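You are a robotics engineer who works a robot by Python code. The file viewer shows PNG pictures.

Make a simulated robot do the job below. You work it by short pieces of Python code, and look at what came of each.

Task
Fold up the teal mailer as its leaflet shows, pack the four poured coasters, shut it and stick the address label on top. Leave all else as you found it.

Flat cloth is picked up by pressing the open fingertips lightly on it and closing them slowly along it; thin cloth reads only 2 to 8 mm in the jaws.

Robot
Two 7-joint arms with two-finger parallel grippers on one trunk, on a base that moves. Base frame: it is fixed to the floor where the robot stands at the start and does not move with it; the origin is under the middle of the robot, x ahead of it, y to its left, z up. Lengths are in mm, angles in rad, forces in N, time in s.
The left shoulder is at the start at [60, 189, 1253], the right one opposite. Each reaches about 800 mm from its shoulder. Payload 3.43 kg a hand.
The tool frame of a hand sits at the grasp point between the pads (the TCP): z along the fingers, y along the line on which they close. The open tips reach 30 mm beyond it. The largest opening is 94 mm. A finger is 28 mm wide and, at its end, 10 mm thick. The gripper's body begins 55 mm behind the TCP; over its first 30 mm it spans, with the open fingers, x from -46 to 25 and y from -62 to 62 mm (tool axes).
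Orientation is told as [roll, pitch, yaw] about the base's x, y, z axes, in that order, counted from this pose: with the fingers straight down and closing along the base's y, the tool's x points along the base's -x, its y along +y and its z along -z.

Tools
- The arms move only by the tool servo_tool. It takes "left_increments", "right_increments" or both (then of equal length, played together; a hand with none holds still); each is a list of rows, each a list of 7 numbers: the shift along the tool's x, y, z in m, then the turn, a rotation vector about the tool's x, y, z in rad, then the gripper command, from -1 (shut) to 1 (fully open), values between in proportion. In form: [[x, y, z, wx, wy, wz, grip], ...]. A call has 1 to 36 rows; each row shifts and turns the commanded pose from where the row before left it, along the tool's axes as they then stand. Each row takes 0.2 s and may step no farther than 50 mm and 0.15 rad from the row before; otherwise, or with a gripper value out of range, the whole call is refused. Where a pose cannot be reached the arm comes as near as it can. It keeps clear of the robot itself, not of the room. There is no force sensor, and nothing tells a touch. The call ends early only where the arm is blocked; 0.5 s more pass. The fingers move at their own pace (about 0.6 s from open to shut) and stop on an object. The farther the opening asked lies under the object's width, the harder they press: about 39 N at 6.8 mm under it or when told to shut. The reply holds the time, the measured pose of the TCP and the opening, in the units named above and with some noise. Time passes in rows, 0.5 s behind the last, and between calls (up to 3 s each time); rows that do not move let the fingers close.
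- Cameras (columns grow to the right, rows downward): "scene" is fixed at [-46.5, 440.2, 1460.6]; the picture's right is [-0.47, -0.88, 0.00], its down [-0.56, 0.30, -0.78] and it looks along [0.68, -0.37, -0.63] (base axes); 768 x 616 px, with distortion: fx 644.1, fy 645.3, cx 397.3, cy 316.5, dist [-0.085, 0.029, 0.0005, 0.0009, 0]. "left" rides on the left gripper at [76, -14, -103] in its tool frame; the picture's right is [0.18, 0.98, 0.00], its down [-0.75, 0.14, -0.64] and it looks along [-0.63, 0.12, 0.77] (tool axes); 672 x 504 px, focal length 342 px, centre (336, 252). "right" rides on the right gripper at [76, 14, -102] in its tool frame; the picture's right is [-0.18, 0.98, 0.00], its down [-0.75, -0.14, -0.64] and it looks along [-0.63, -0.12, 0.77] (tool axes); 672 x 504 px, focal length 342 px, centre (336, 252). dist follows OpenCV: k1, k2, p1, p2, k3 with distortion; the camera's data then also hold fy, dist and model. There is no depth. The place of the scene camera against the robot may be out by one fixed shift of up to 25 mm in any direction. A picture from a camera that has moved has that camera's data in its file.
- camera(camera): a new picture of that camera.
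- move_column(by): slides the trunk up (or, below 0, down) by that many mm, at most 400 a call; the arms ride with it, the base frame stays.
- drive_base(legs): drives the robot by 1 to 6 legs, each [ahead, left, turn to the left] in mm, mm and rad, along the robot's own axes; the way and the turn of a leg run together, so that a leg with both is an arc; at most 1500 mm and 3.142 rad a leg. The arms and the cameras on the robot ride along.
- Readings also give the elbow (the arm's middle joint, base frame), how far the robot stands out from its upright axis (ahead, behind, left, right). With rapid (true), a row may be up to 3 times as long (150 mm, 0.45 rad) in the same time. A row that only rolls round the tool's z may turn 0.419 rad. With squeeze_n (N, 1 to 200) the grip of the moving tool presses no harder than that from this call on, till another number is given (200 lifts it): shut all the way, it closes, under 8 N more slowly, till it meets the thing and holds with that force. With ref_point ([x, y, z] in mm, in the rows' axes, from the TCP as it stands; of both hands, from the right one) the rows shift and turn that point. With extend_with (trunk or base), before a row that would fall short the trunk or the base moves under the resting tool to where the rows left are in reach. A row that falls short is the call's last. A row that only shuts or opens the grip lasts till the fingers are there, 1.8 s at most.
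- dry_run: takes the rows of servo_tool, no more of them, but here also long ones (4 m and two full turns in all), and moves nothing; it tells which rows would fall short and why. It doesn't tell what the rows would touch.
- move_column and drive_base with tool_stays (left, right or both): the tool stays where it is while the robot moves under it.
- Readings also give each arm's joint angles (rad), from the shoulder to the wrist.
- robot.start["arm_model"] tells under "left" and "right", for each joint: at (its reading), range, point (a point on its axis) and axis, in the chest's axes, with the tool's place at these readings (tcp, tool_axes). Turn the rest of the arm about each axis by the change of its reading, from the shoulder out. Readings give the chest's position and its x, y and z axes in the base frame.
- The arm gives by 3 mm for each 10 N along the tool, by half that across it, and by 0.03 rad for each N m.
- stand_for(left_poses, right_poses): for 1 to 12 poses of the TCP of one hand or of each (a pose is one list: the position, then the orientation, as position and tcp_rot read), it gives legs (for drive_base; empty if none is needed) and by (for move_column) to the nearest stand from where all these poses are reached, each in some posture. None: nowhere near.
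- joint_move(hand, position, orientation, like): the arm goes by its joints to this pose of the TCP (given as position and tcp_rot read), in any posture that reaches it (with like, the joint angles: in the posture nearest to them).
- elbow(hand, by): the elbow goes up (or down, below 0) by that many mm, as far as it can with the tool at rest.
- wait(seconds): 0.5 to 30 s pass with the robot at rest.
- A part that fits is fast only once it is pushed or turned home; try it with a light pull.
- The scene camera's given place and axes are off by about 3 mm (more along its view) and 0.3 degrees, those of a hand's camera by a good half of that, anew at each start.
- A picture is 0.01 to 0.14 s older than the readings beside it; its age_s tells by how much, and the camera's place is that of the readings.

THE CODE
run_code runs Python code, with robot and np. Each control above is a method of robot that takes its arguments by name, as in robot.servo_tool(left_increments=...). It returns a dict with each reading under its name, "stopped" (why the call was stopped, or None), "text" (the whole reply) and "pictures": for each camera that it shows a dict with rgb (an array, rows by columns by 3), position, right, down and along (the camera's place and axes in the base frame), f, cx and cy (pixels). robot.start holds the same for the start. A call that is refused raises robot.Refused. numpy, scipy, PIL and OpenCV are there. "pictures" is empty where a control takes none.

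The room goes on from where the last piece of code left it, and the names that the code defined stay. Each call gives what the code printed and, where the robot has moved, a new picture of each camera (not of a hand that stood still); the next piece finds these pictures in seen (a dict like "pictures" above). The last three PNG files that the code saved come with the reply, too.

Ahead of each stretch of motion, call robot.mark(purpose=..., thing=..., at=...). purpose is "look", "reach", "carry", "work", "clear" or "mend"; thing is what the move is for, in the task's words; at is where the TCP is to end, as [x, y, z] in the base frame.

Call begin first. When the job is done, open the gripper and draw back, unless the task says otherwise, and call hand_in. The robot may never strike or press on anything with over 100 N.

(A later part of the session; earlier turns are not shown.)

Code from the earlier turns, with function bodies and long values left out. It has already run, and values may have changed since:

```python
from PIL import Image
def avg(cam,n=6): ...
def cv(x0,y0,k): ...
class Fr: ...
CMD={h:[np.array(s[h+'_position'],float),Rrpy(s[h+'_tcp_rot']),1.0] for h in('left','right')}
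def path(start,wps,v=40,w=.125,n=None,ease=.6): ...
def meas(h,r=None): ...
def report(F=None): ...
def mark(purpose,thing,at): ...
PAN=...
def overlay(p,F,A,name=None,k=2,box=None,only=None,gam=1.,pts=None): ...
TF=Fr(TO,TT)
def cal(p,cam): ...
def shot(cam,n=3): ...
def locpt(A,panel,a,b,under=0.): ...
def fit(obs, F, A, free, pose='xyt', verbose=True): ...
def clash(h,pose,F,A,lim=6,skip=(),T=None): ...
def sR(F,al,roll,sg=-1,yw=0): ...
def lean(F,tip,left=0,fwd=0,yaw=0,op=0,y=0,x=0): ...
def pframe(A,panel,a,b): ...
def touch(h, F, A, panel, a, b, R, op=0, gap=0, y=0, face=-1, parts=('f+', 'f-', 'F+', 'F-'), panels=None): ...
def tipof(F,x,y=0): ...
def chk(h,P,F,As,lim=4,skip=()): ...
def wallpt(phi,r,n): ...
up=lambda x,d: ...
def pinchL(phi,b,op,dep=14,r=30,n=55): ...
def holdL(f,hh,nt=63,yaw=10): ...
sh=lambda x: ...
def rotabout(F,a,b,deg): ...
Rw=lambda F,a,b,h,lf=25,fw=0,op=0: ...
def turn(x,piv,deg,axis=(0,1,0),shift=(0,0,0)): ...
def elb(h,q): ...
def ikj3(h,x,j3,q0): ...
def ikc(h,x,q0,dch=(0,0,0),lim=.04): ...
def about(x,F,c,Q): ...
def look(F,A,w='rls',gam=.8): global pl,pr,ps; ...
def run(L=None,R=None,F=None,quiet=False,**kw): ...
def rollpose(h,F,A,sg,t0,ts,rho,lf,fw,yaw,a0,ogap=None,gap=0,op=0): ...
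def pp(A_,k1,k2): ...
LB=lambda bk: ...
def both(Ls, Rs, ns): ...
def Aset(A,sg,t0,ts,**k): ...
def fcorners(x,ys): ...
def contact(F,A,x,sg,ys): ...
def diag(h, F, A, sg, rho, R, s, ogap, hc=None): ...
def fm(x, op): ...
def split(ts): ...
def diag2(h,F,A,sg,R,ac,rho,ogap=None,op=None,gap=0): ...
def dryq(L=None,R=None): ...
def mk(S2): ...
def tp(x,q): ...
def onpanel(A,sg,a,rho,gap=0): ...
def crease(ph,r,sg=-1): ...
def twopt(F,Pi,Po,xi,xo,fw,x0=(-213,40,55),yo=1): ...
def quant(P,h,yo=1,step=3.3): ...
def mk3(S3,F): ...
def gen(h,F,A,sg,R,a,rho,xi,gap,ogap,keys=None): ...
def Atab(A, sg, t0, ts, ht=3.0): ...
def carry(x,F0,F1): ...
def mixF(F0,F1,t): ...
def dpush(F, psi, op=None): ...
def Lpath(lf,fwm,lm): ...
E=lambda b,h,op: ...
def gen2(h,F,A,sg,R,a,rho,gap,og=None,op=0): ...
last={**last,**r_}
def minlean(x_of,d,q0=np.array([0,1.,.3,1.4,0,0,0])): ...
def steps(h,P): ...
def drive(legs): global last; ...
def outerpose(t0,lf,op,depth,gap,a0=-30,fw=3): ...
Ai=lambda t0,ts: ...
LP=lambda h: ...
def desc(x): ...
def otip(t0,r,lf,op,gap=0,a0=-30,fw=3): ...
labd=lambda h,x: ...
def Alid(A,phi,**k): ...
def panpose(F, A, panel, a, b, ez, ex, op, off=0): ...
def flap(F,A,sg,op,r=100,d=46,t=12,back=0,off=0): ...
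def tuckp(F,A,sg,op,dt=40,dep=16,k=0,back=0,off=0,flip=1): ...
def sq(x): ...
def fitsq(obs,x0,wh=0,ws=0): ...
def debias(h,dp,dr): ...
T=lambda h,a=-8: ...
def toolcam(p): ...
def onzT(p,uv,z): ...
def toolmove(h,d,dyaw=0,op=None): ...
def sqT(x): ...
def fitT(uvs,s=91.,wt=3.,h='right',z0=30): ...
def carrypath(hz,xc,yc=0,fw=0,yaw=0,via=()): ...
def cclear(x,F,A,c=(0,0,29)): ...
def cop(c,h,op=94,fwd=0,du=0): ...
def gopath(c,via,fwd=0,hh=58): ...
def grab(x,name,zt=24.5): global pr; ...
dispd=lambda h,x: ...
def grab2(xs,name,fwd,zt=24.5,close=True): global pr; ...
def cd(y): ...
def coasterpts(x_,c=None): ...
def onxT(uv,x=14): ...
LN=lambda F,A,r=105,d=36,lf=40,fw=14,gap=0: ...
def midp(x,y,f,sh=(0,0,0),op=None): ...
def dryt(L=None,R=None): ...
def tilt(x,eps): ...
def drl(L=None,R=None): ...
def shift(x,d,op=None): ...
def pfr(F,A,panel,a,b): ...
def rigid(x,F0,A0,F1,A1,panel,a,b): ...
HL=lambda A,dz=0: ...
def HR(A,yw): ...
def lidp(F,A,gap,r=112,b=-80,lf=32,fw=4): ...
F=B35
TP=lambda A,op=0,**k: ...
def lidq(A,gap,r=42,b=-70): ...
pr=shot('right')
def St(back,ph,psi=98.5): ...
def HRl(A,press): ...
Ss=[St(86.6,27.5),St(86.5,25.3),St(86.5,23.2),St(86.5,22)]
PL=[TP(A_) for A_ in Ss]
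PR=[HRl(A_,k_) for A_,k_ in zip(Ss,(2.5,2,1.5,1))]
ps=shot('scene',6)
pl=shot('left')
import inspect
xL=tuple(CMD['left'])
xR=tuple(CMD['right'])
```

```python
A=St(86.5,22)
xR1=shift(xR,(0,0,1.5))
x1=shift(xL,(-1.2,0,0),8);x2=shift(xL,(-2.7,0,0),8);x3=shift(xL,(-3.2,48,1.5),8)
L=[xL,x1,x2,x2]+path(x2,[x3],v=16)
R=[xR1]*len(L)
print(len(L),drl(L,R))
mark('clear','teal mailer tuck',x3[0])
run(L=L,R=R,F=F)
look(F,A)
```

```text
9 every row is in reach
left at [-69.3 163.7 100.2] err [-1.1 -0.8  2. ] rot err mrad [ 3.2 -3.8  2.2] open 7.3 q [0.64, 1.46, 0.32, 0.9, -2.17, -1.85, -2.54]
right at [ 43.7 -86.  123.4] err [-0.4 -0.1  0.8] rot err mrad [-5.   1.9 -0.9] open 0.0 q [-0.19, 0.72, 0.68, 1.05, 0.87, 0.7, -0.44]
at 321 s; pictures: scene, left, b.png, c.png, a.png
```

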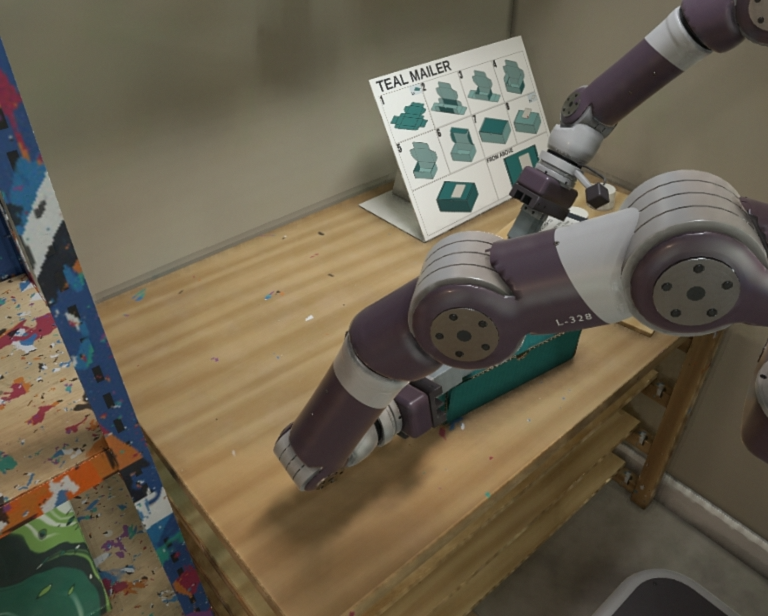

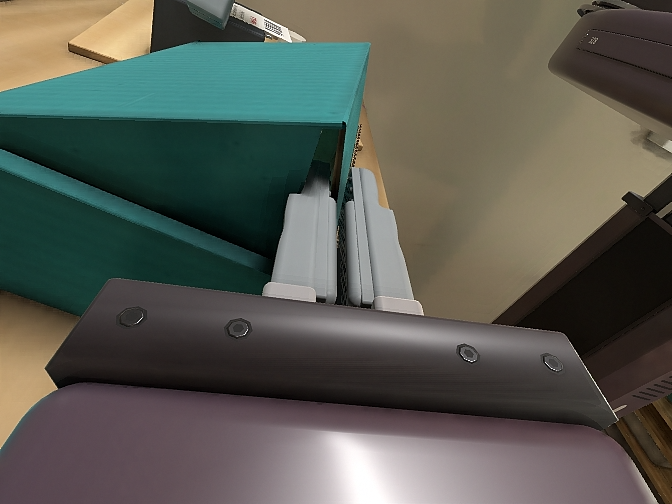

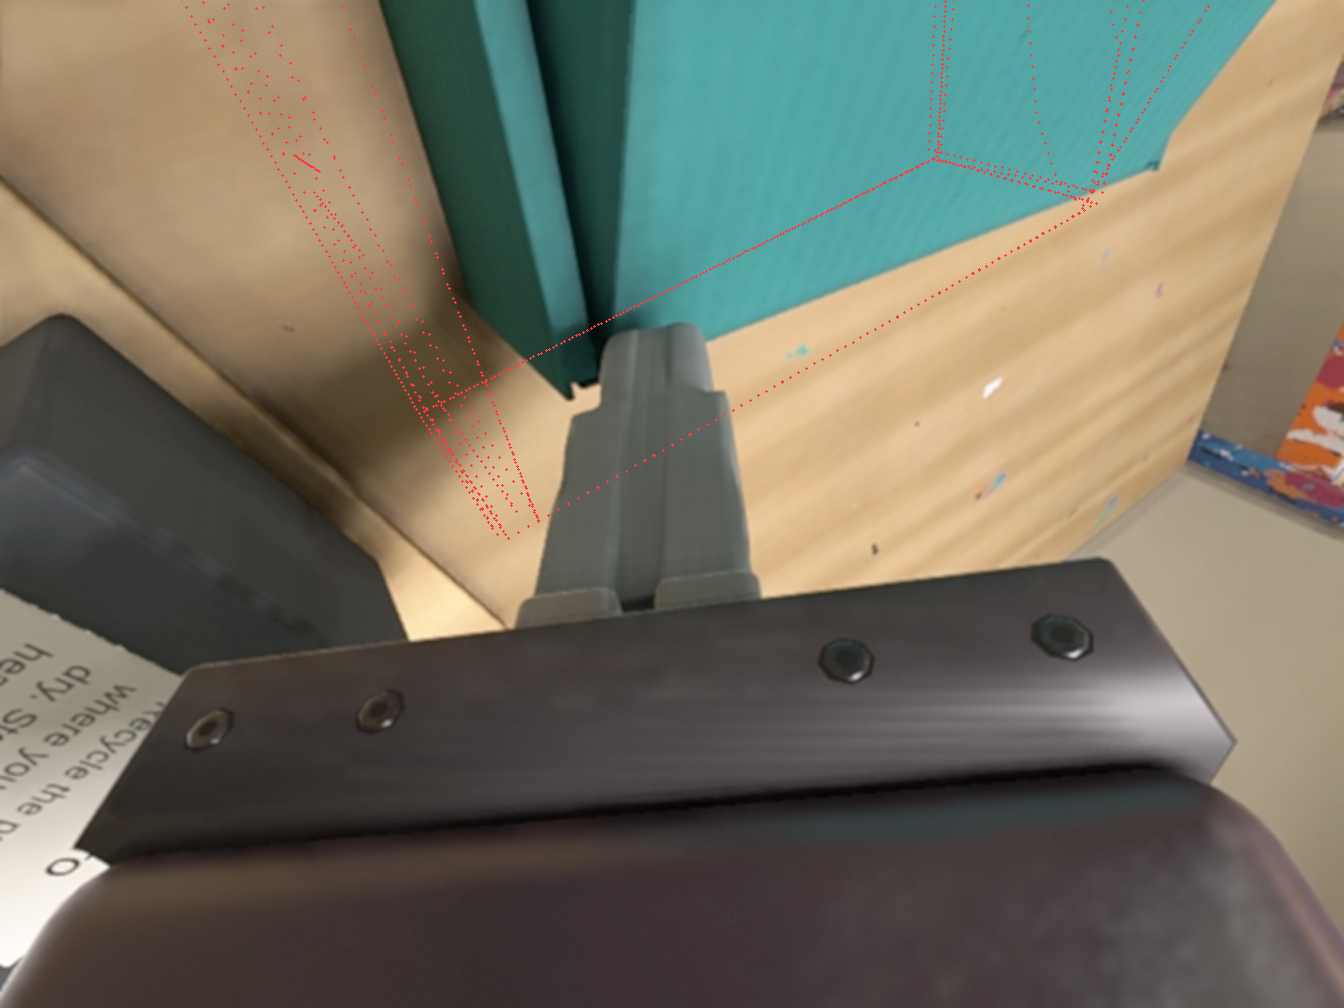

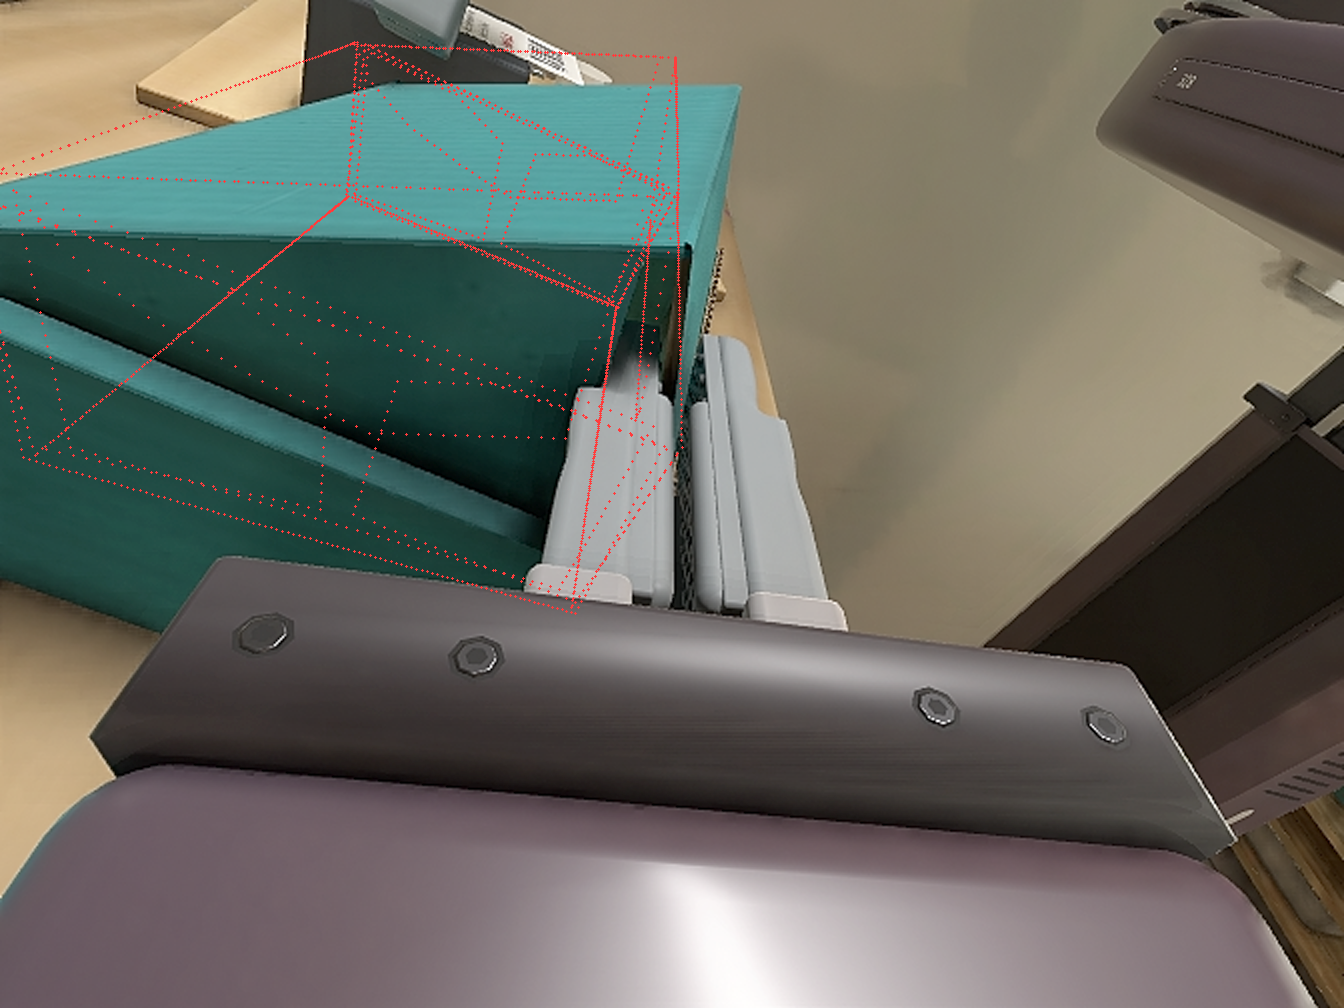

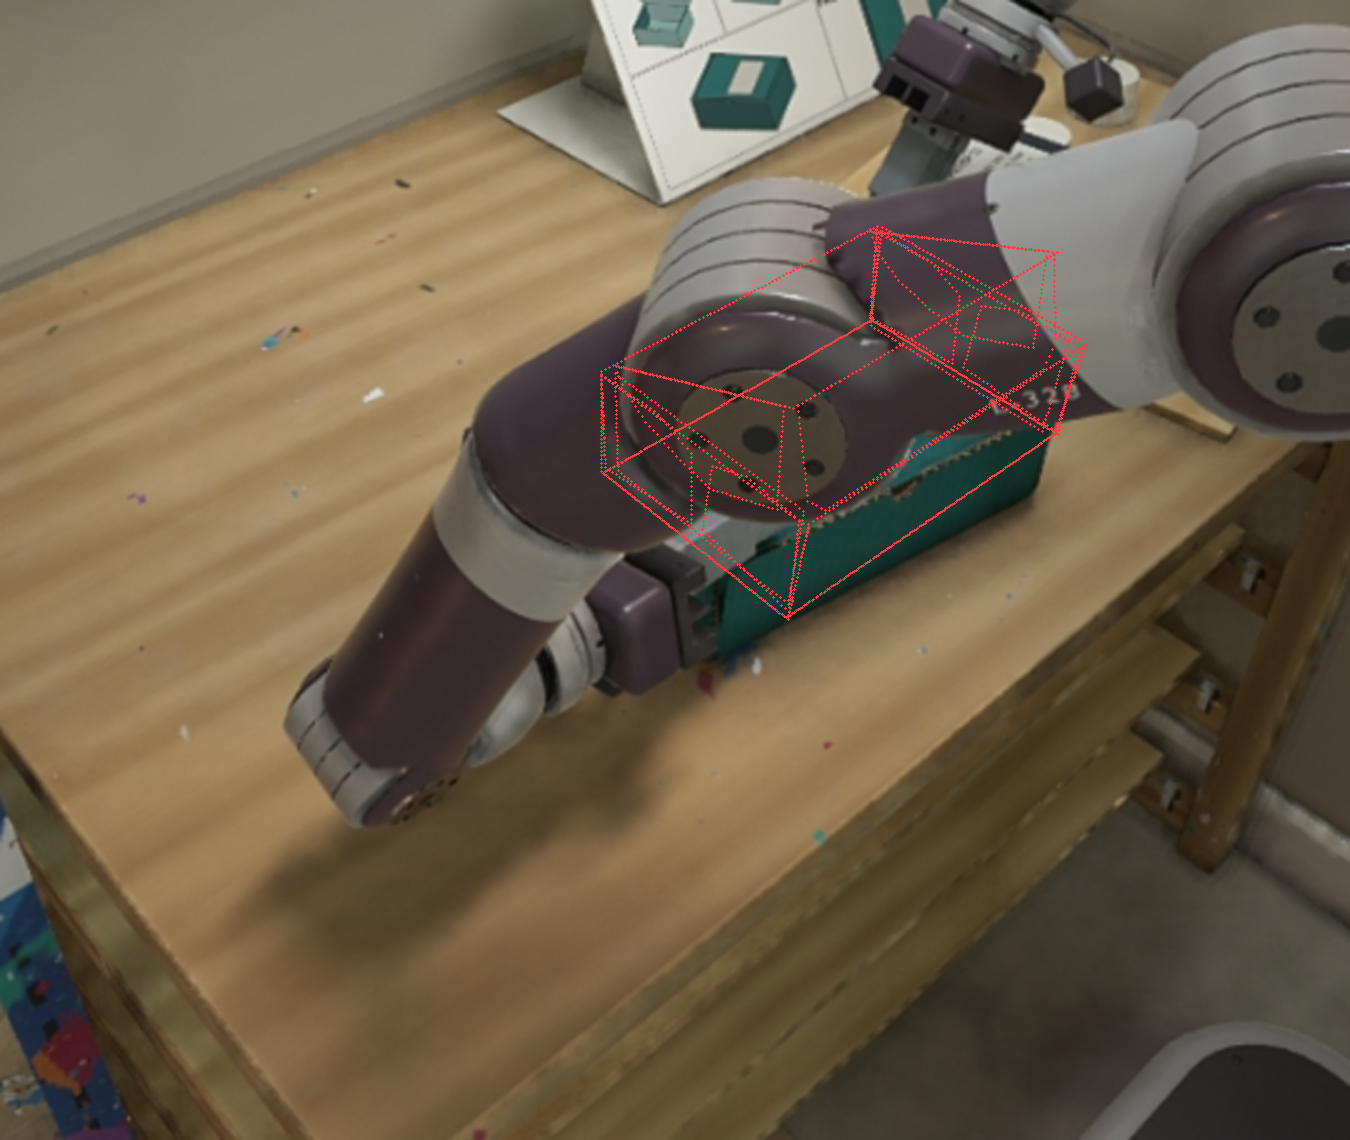

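```python
overlay(pr,F,None,'b.png',k=3,box=(160,0,672,240),gam=.7)
overlay(pl,F,None,'c.png',k=5,box=(230,90,430,320),gam=.55)
overlay(ps,F,None,'a.png',k=6,box=(410,300,620,450),gam=.6)
```

```text
at 321 s; pictures: b.png, c.png, a.png
```

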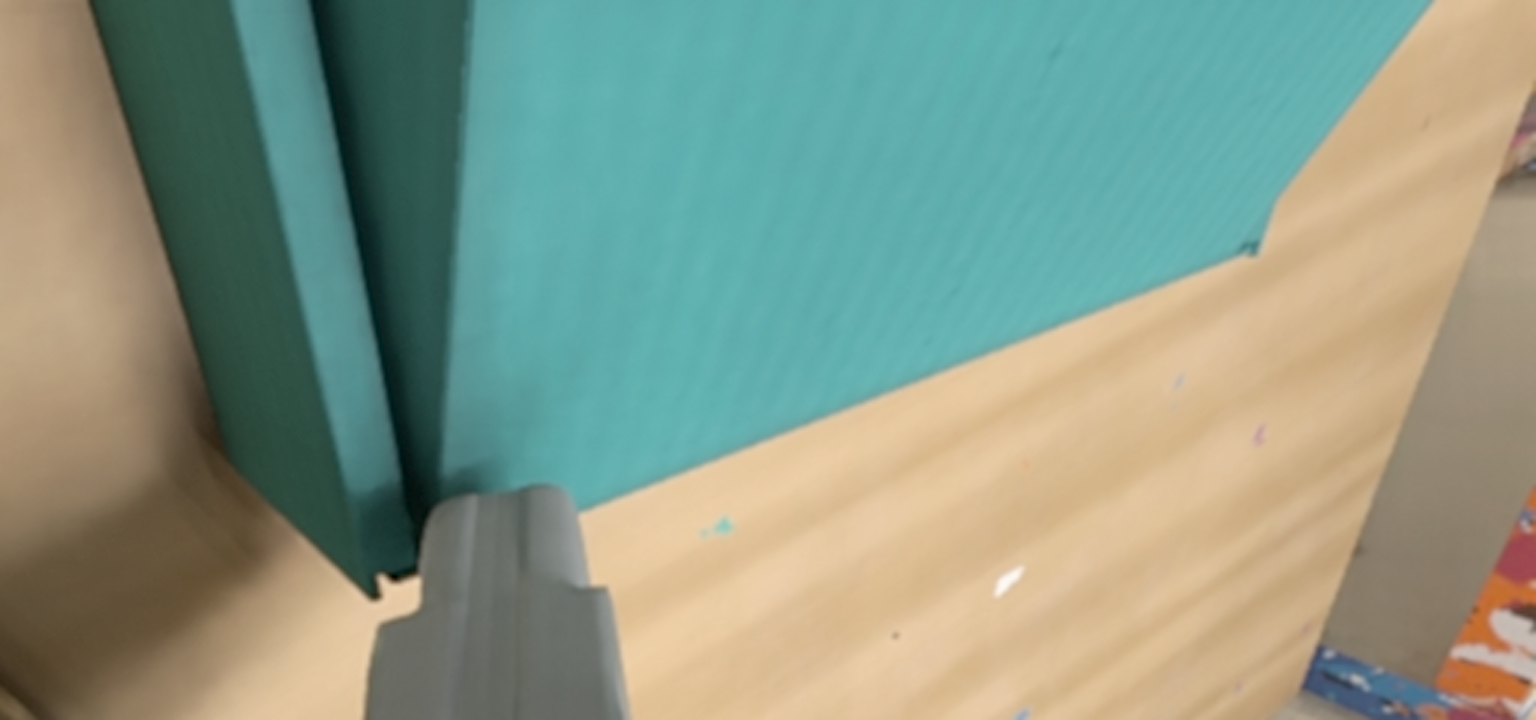

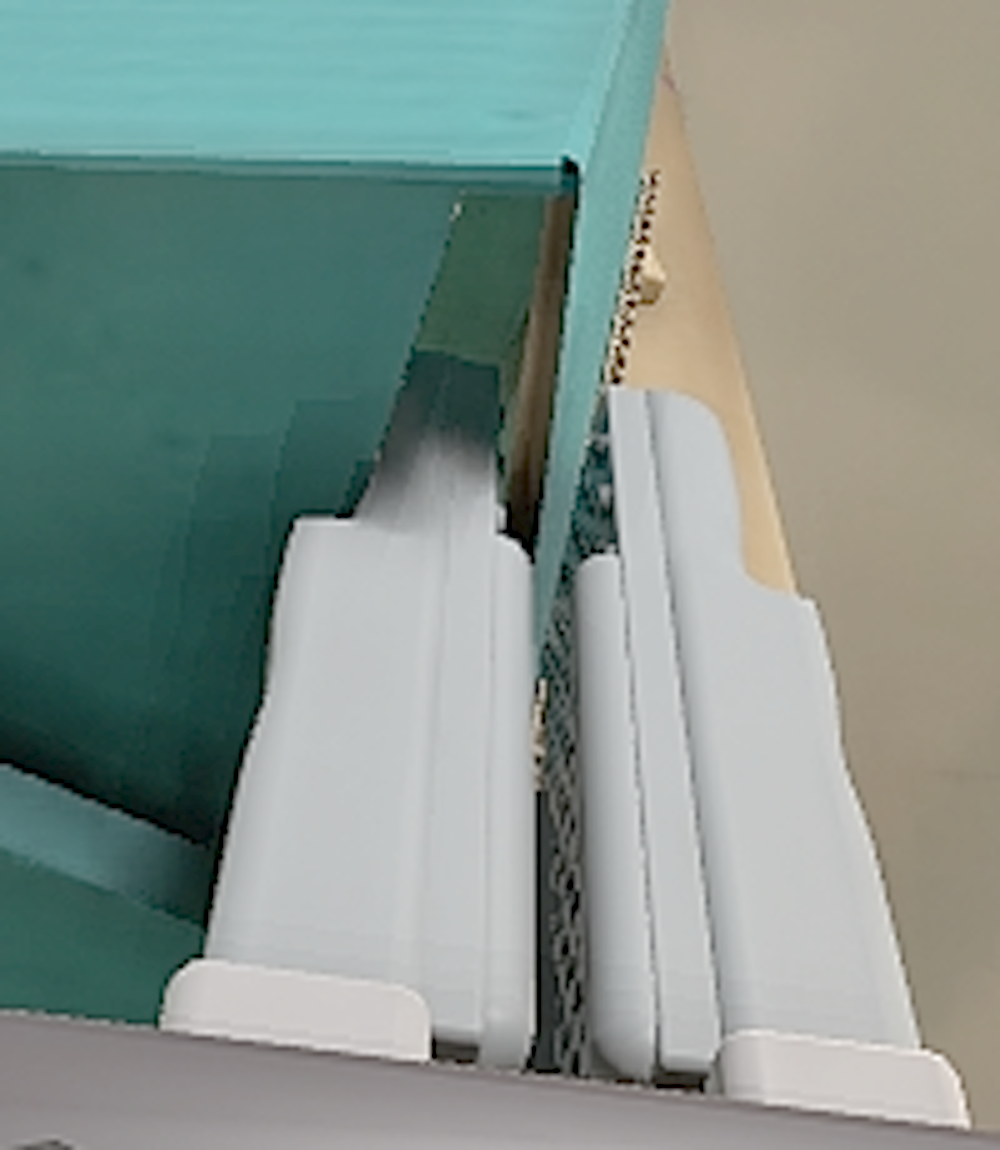

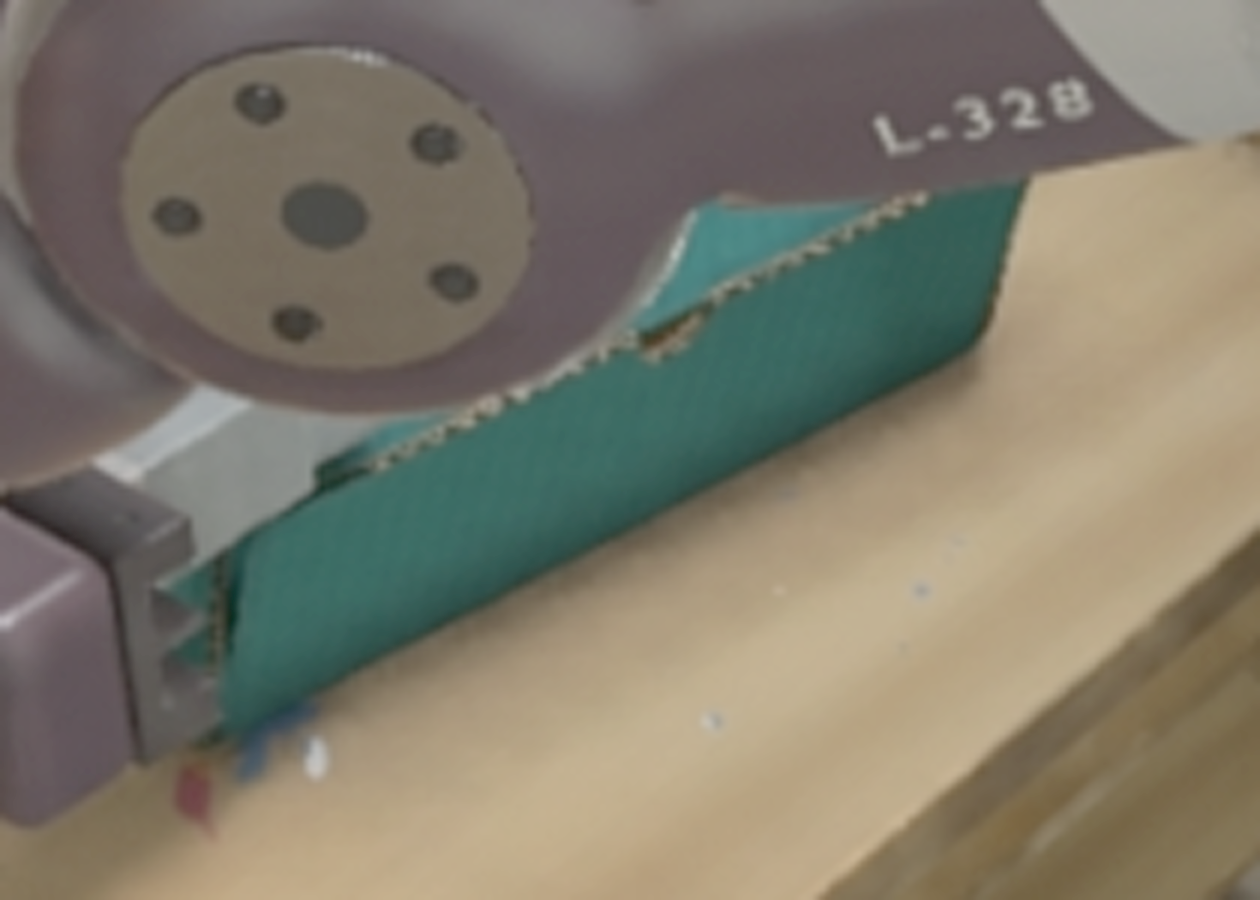

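```python
print({k:PAN[k] for k in('outL','rollL','inL','front','back','feL')})
cr=cv(160,0,3);cl=cv(230,90,5);cs=cv(410,300,6);c2=cv(0,0,2)
obs=[(pr,'outR',76,-191,cr(376,598)),(pr,'outL',76,191,cr(1257,254)),
(pl,'lid',297,107,cl(568,165)),(pl,'lid',297,-107,c2(738,87)),(pl,'lid',149,-107,c2(385,84)),
(ps,'front',-76,116,cs(228,742)),(ps,'front',-76,-116,cs(978,345)),(ps,'front',-149,0,cs(672,323))]
A0={**St(91.6,22)}
F1,A1=fit(obs,F,A0,['lid','front','back'])
print(TF.inv(F1.p(0,0,0)),np.degrees(F1.th-TF.th),A1['back'],180-A1['lid']-A1['back'])
overlay(pr,F1,A1,'b.png',k=2,gam=.8);overlay(pl,F1,A1,'c.png',k=2,gam=.7);overlay(ps,F1,A1,'a.png',k=6,box=(410,300,620,450),gam=.6)
```

```text
{'outL': [(-77.5, 118), (-77.5, 191), (77.5, 191), (77.5, 118)], 'rollL': [(-74, 191), (-74, 198), (74, 198), (74, 191)], 'inL': [(-74, 198), (-70.5, 269.5), (70.5, 269.5), (74, 198)], 'front': [(-149.5, 116), (-76, 116), (-76, -116), (-149.5, -116)], 'back': [(76, 116), (149, 116), (149, -116), (76, -116)], 'feL': [(-79, 116), (-80, 188), (-131, 188), (-144, 163), (-147, 116)]}
shift [-9.6 40.2 -0. ] rot [ 0.  -0.  -6.8] {'lid': np.float64(65.7), 'front': np.float64(83.8), 'back': np.float64(90.0)} res [ 1.5 -0.8 -1.2 -0.6 -0.1 -0.1 -1.7  0.2  2.1  0.2 -1.  -1.7  0.2 -1.7
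  2.1 -2.3]
[ 178.9 -431.9    0. ] -7.673906942620914 89.9843215842087 24.308908749520967
at 321 s; pictures: b.png, c.png, a.png
```

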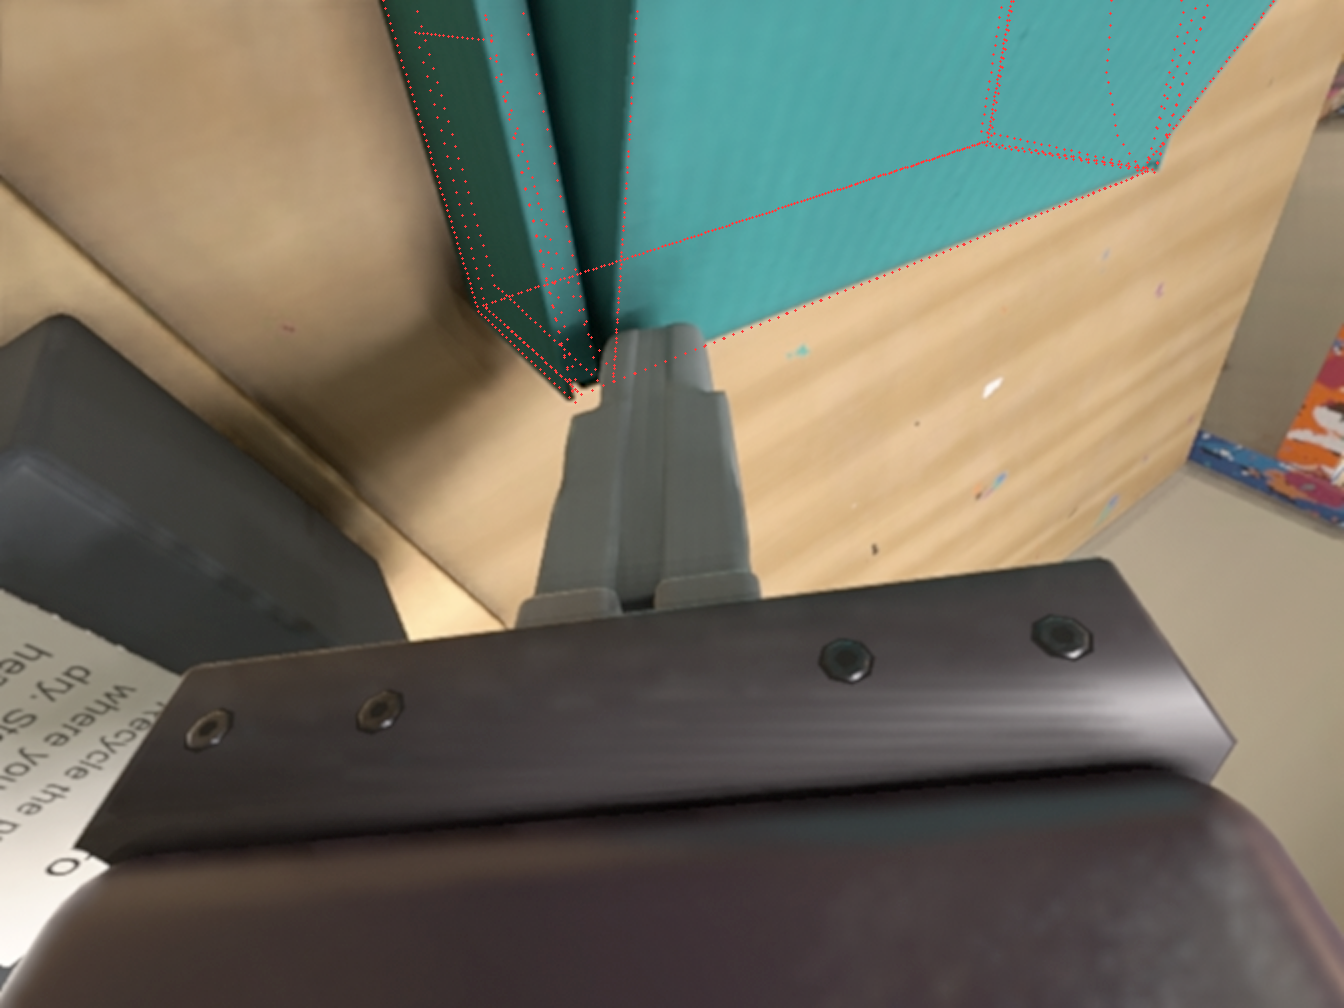

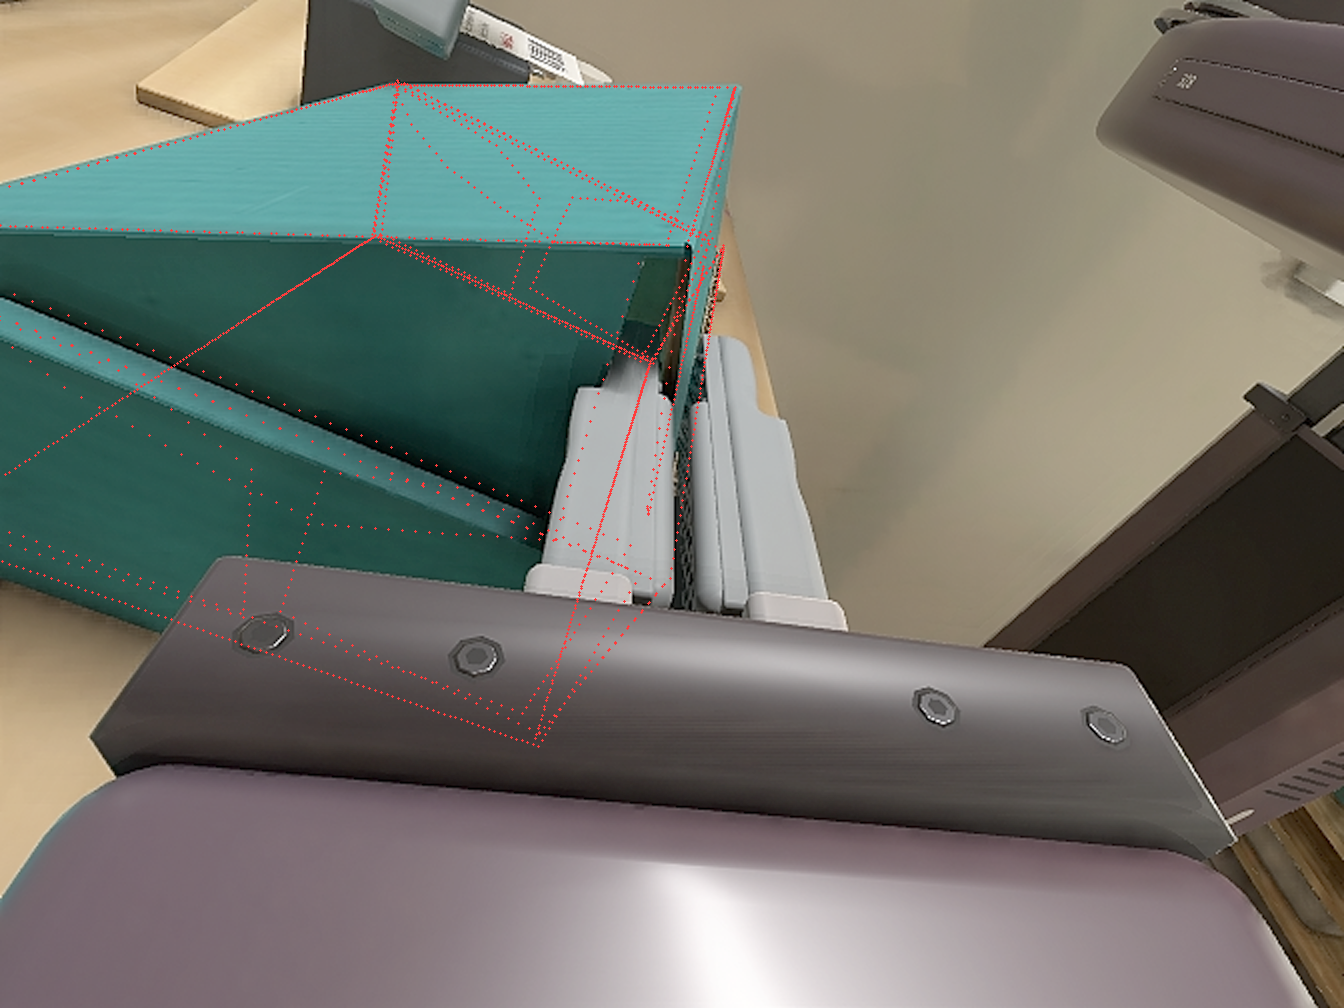

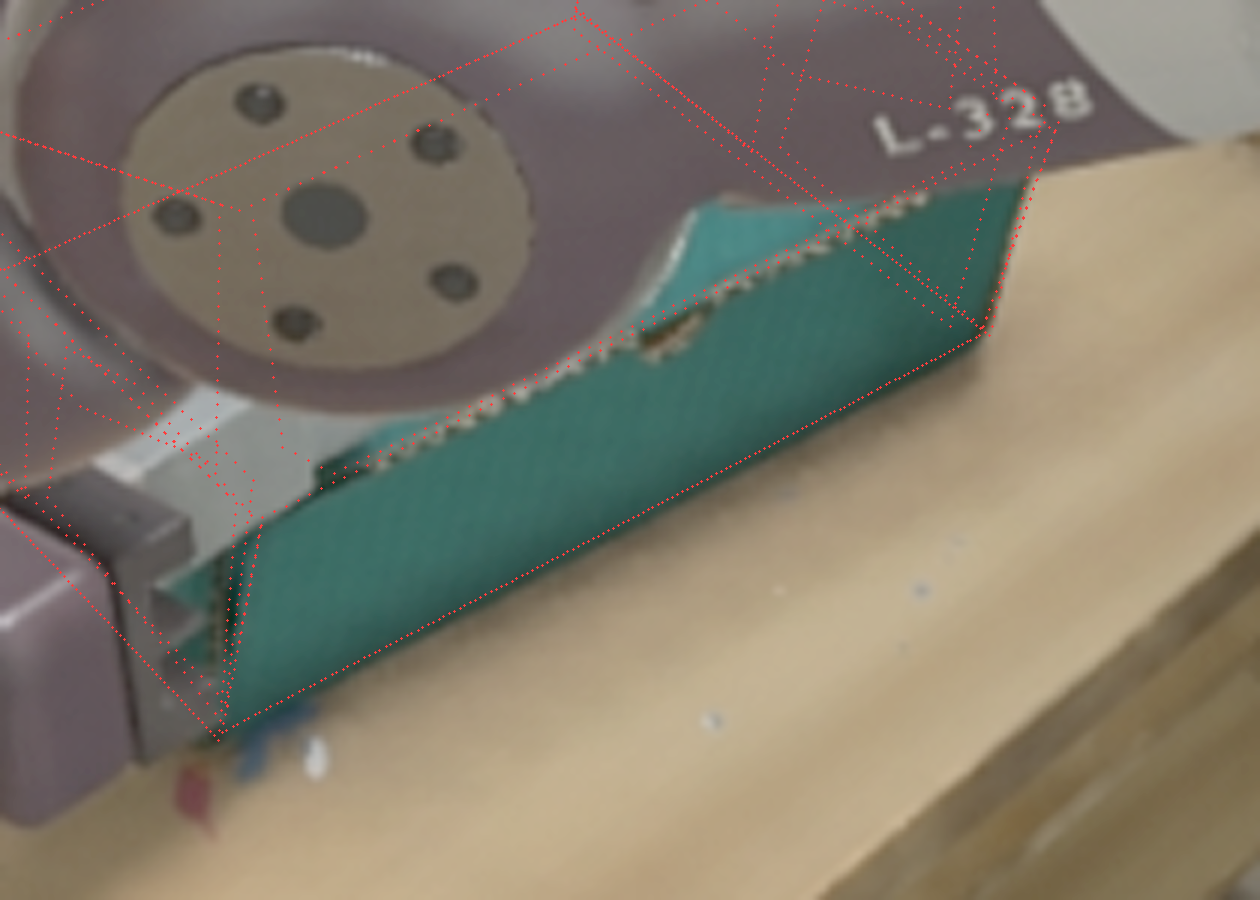

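```python
Fold=F;F=B36=F1;A36={**A1,'tuck':95.5}
xL=tuple(CMD['left']);xR=tuple(CMD['right'])
print('L',tipof(F,xL),(F.R.T@xL[1]).round(2),clash('left',xL,F,A36,lim=6))
print('R',tipof(F,xR),clash('right',xR,F,A36,lim=10))
print('edge',locpt(A36,'tuck',366,0),'front top',locpt(A36,'front',-149.5,0))
r=robot.camera(camera='left');print([k for k in r if k!='text'])
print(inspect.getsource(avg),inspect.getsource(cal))
def lq(A,gap,r=104,b=-55): return touch('right',F,A,'lid',149+r,b,xR[1],op=0,gap=gap)
y1=shift(xR,(0,0,9));y2=lq(A36,12,r=70,b=-80);y3=lq(A36,8);y4=lq(A36,0)
P=path(xR,[y1,y2,y3],v=28)+path(y3,[y4],v=4)
chk('right',P,F,A36,lim=12);print(drl(None,P))
```

```text
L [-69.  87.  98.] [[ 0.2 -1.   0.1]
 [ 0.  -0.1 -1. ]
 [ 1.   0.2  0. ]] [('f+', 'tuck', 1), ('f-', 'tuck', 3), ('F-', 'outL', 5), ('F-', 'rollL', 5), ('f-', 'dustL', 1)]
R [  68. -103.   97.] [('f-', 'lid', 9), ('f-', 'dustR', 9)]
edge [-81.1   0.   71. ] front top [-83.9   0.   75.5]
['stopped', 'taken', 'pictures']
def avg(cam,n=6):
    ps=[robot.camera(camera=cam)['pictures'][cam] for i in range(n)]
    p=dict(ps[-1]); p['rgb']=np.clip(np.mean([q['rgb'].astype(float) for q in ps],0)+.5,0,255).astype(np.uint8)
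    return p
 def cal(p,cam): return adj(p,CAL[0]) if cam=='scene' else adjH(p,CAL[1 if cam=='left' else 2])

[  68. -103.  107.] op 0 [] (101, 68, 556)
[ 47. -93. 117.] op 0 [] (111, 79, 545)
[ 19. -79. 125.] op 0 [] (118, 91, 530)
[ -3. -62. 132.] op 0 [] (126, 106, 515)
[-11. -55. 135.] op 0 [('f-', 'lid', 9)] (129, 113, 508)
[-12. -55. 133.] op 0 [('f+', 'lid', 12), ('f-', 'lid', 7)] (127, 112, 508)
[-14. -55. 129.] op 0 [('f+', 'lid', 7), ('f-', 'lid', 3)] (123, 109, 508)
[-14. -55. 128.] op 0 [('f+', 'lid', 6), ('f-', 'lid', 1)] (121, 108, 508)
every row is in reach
at 321 s; pictures: scene
```

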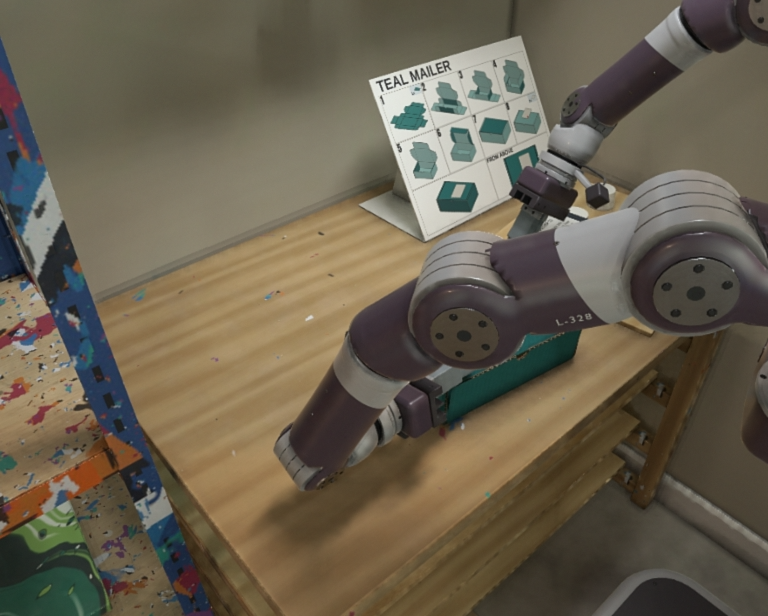

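```python
y5=shift(y4,(0,0,-1.5))
P=path(xR,[y1,y2,y3],v=28)+path(y3,[y5],v=4)
plb=pl
mark('mend','teal mailer lid',y5[0])
run(R=P,F=F)
look(F,A36,'rl')
im=np.hstack([overlay(p,F,None,k=5,box=(290,20,390,260),gam=.6) for p in(plb,pl)]);Image.fromarray(im).save('a.png')
```

```text
left at [-73.  114.7 100.5] err [-0.1 -1.7  2.3] rot err mrad [ 5.1 -4.3  3.1] open 7.4 q [0.64, 1.46, 0.32, 0.9, -2.17, -1.85, -2.53]
right at [-12.8 -68.7 152.3] err [1.7 2.3 0.6] rot err mrad [-5.  -0.7 -0.9] open 0.0 q [-0.37, 0.44, 0.83, 1.27, 1.03, 0.56, -0.46]
at 323 s; pictures: scene, right, b.png, c.png, a.png
```

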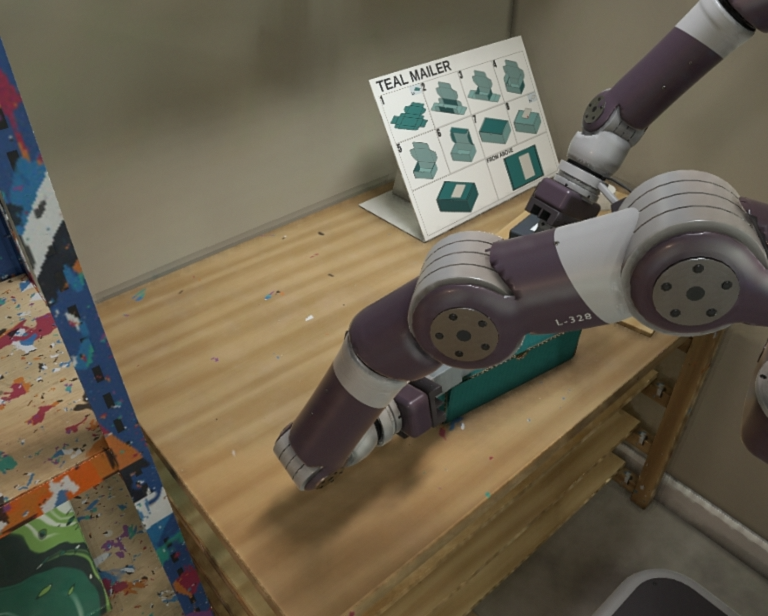

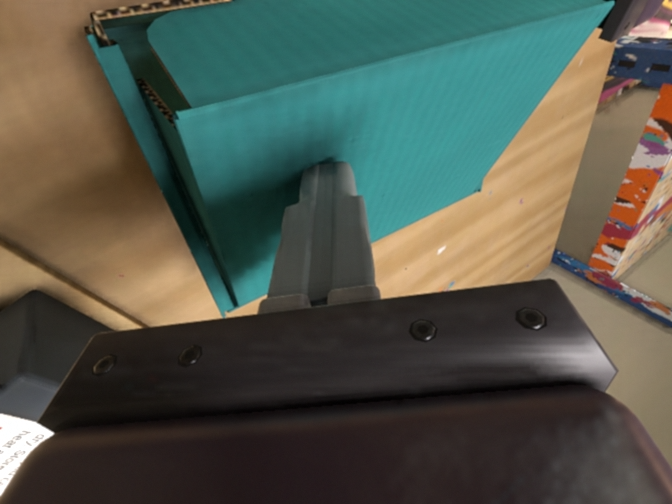

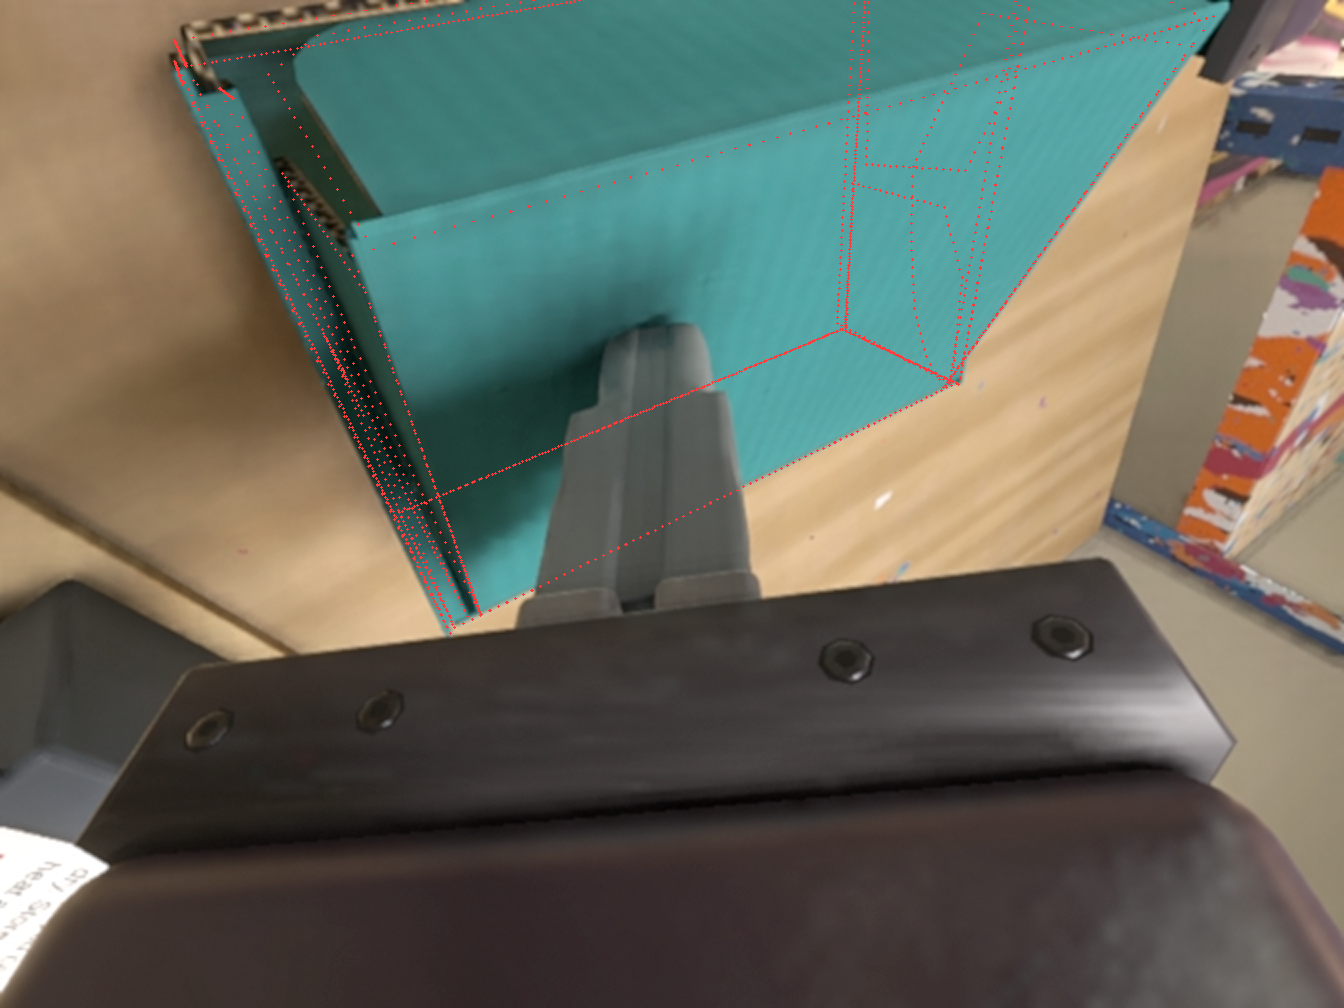

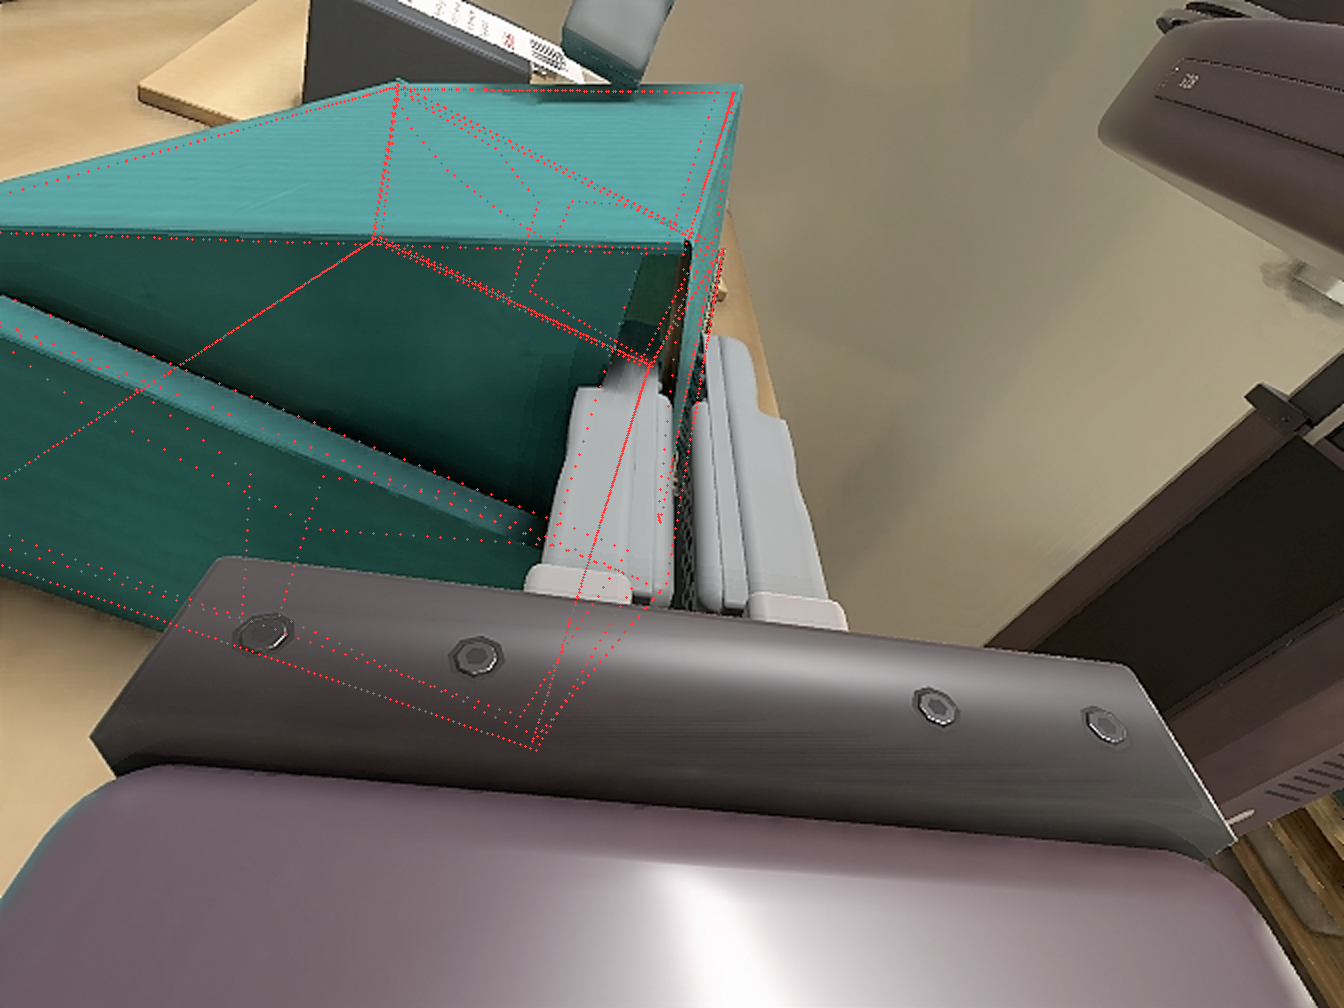

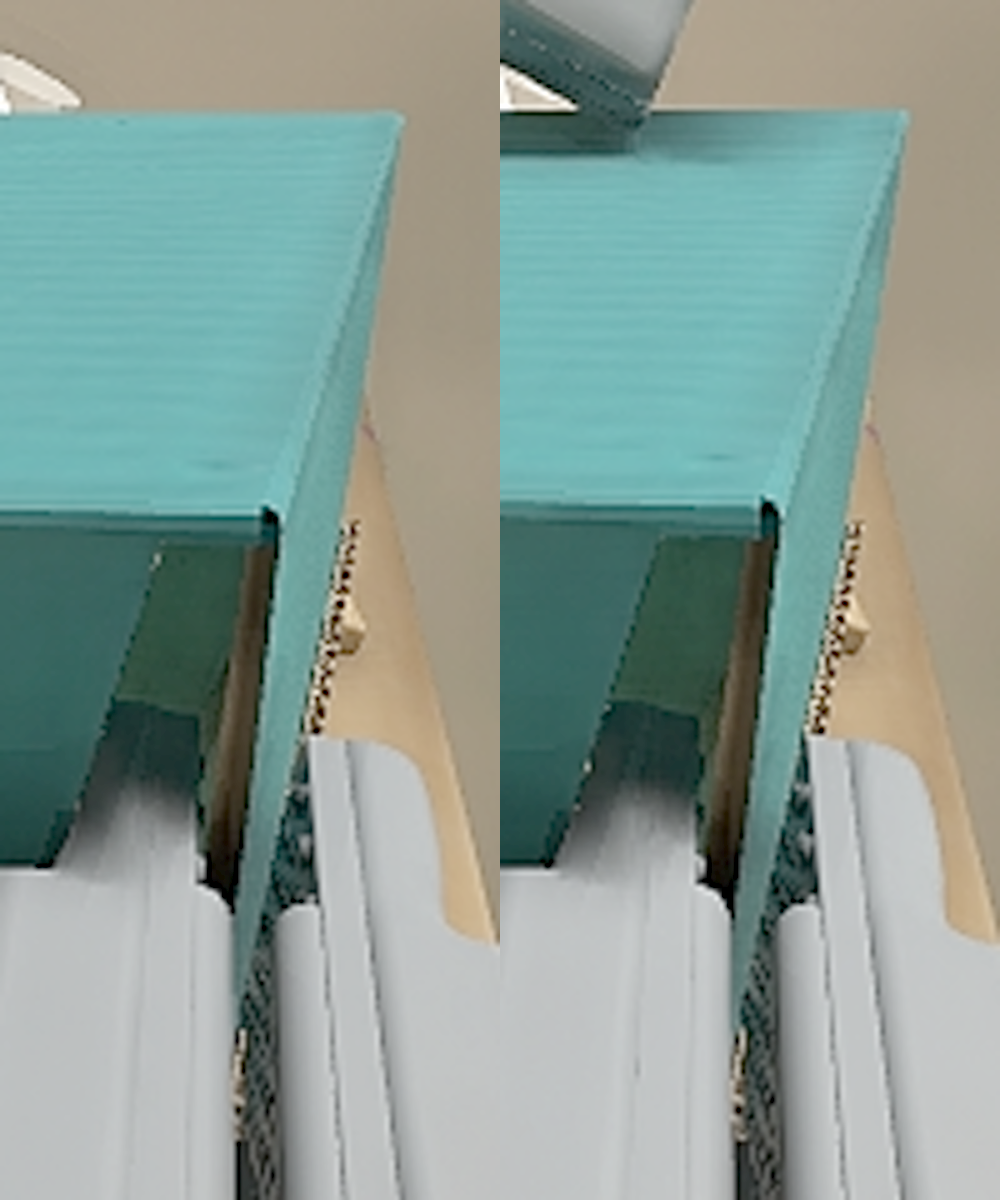

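```python
overlay(pr,F,None,'b.png',k=7,box=(70,0,250,140),gam=.6)
p,R=meas('right');cor=[p+R@[sx*14,sy*10,30] for sx in(-1,1) for sy in(-1,1)];print([F.inv(c).round(1) for c in cor])
lid=[F.p(locpt(A36,'lid',149+r,b)+[0,0,1.3]) for r in(90,104,118) for b in(-55,-63)]
overlay(pl,F,None,'c.png',k=10,box=(260,10,380,70),gam=.7,pts=cor+lid)
overlay(pr,F,None,'a.png',k=10,box=(280,130,380,200),gam=.7,pts=cor)
```

```text
[array([  2. , -60.4, 122.1]), array([  0.5, -43.5, 132.7]), array([-26. , -62.1, 121. ]), array([-27.4, -45.2, 131.5])]
at 323 s; pictures: b.png, c.png, a.png
```

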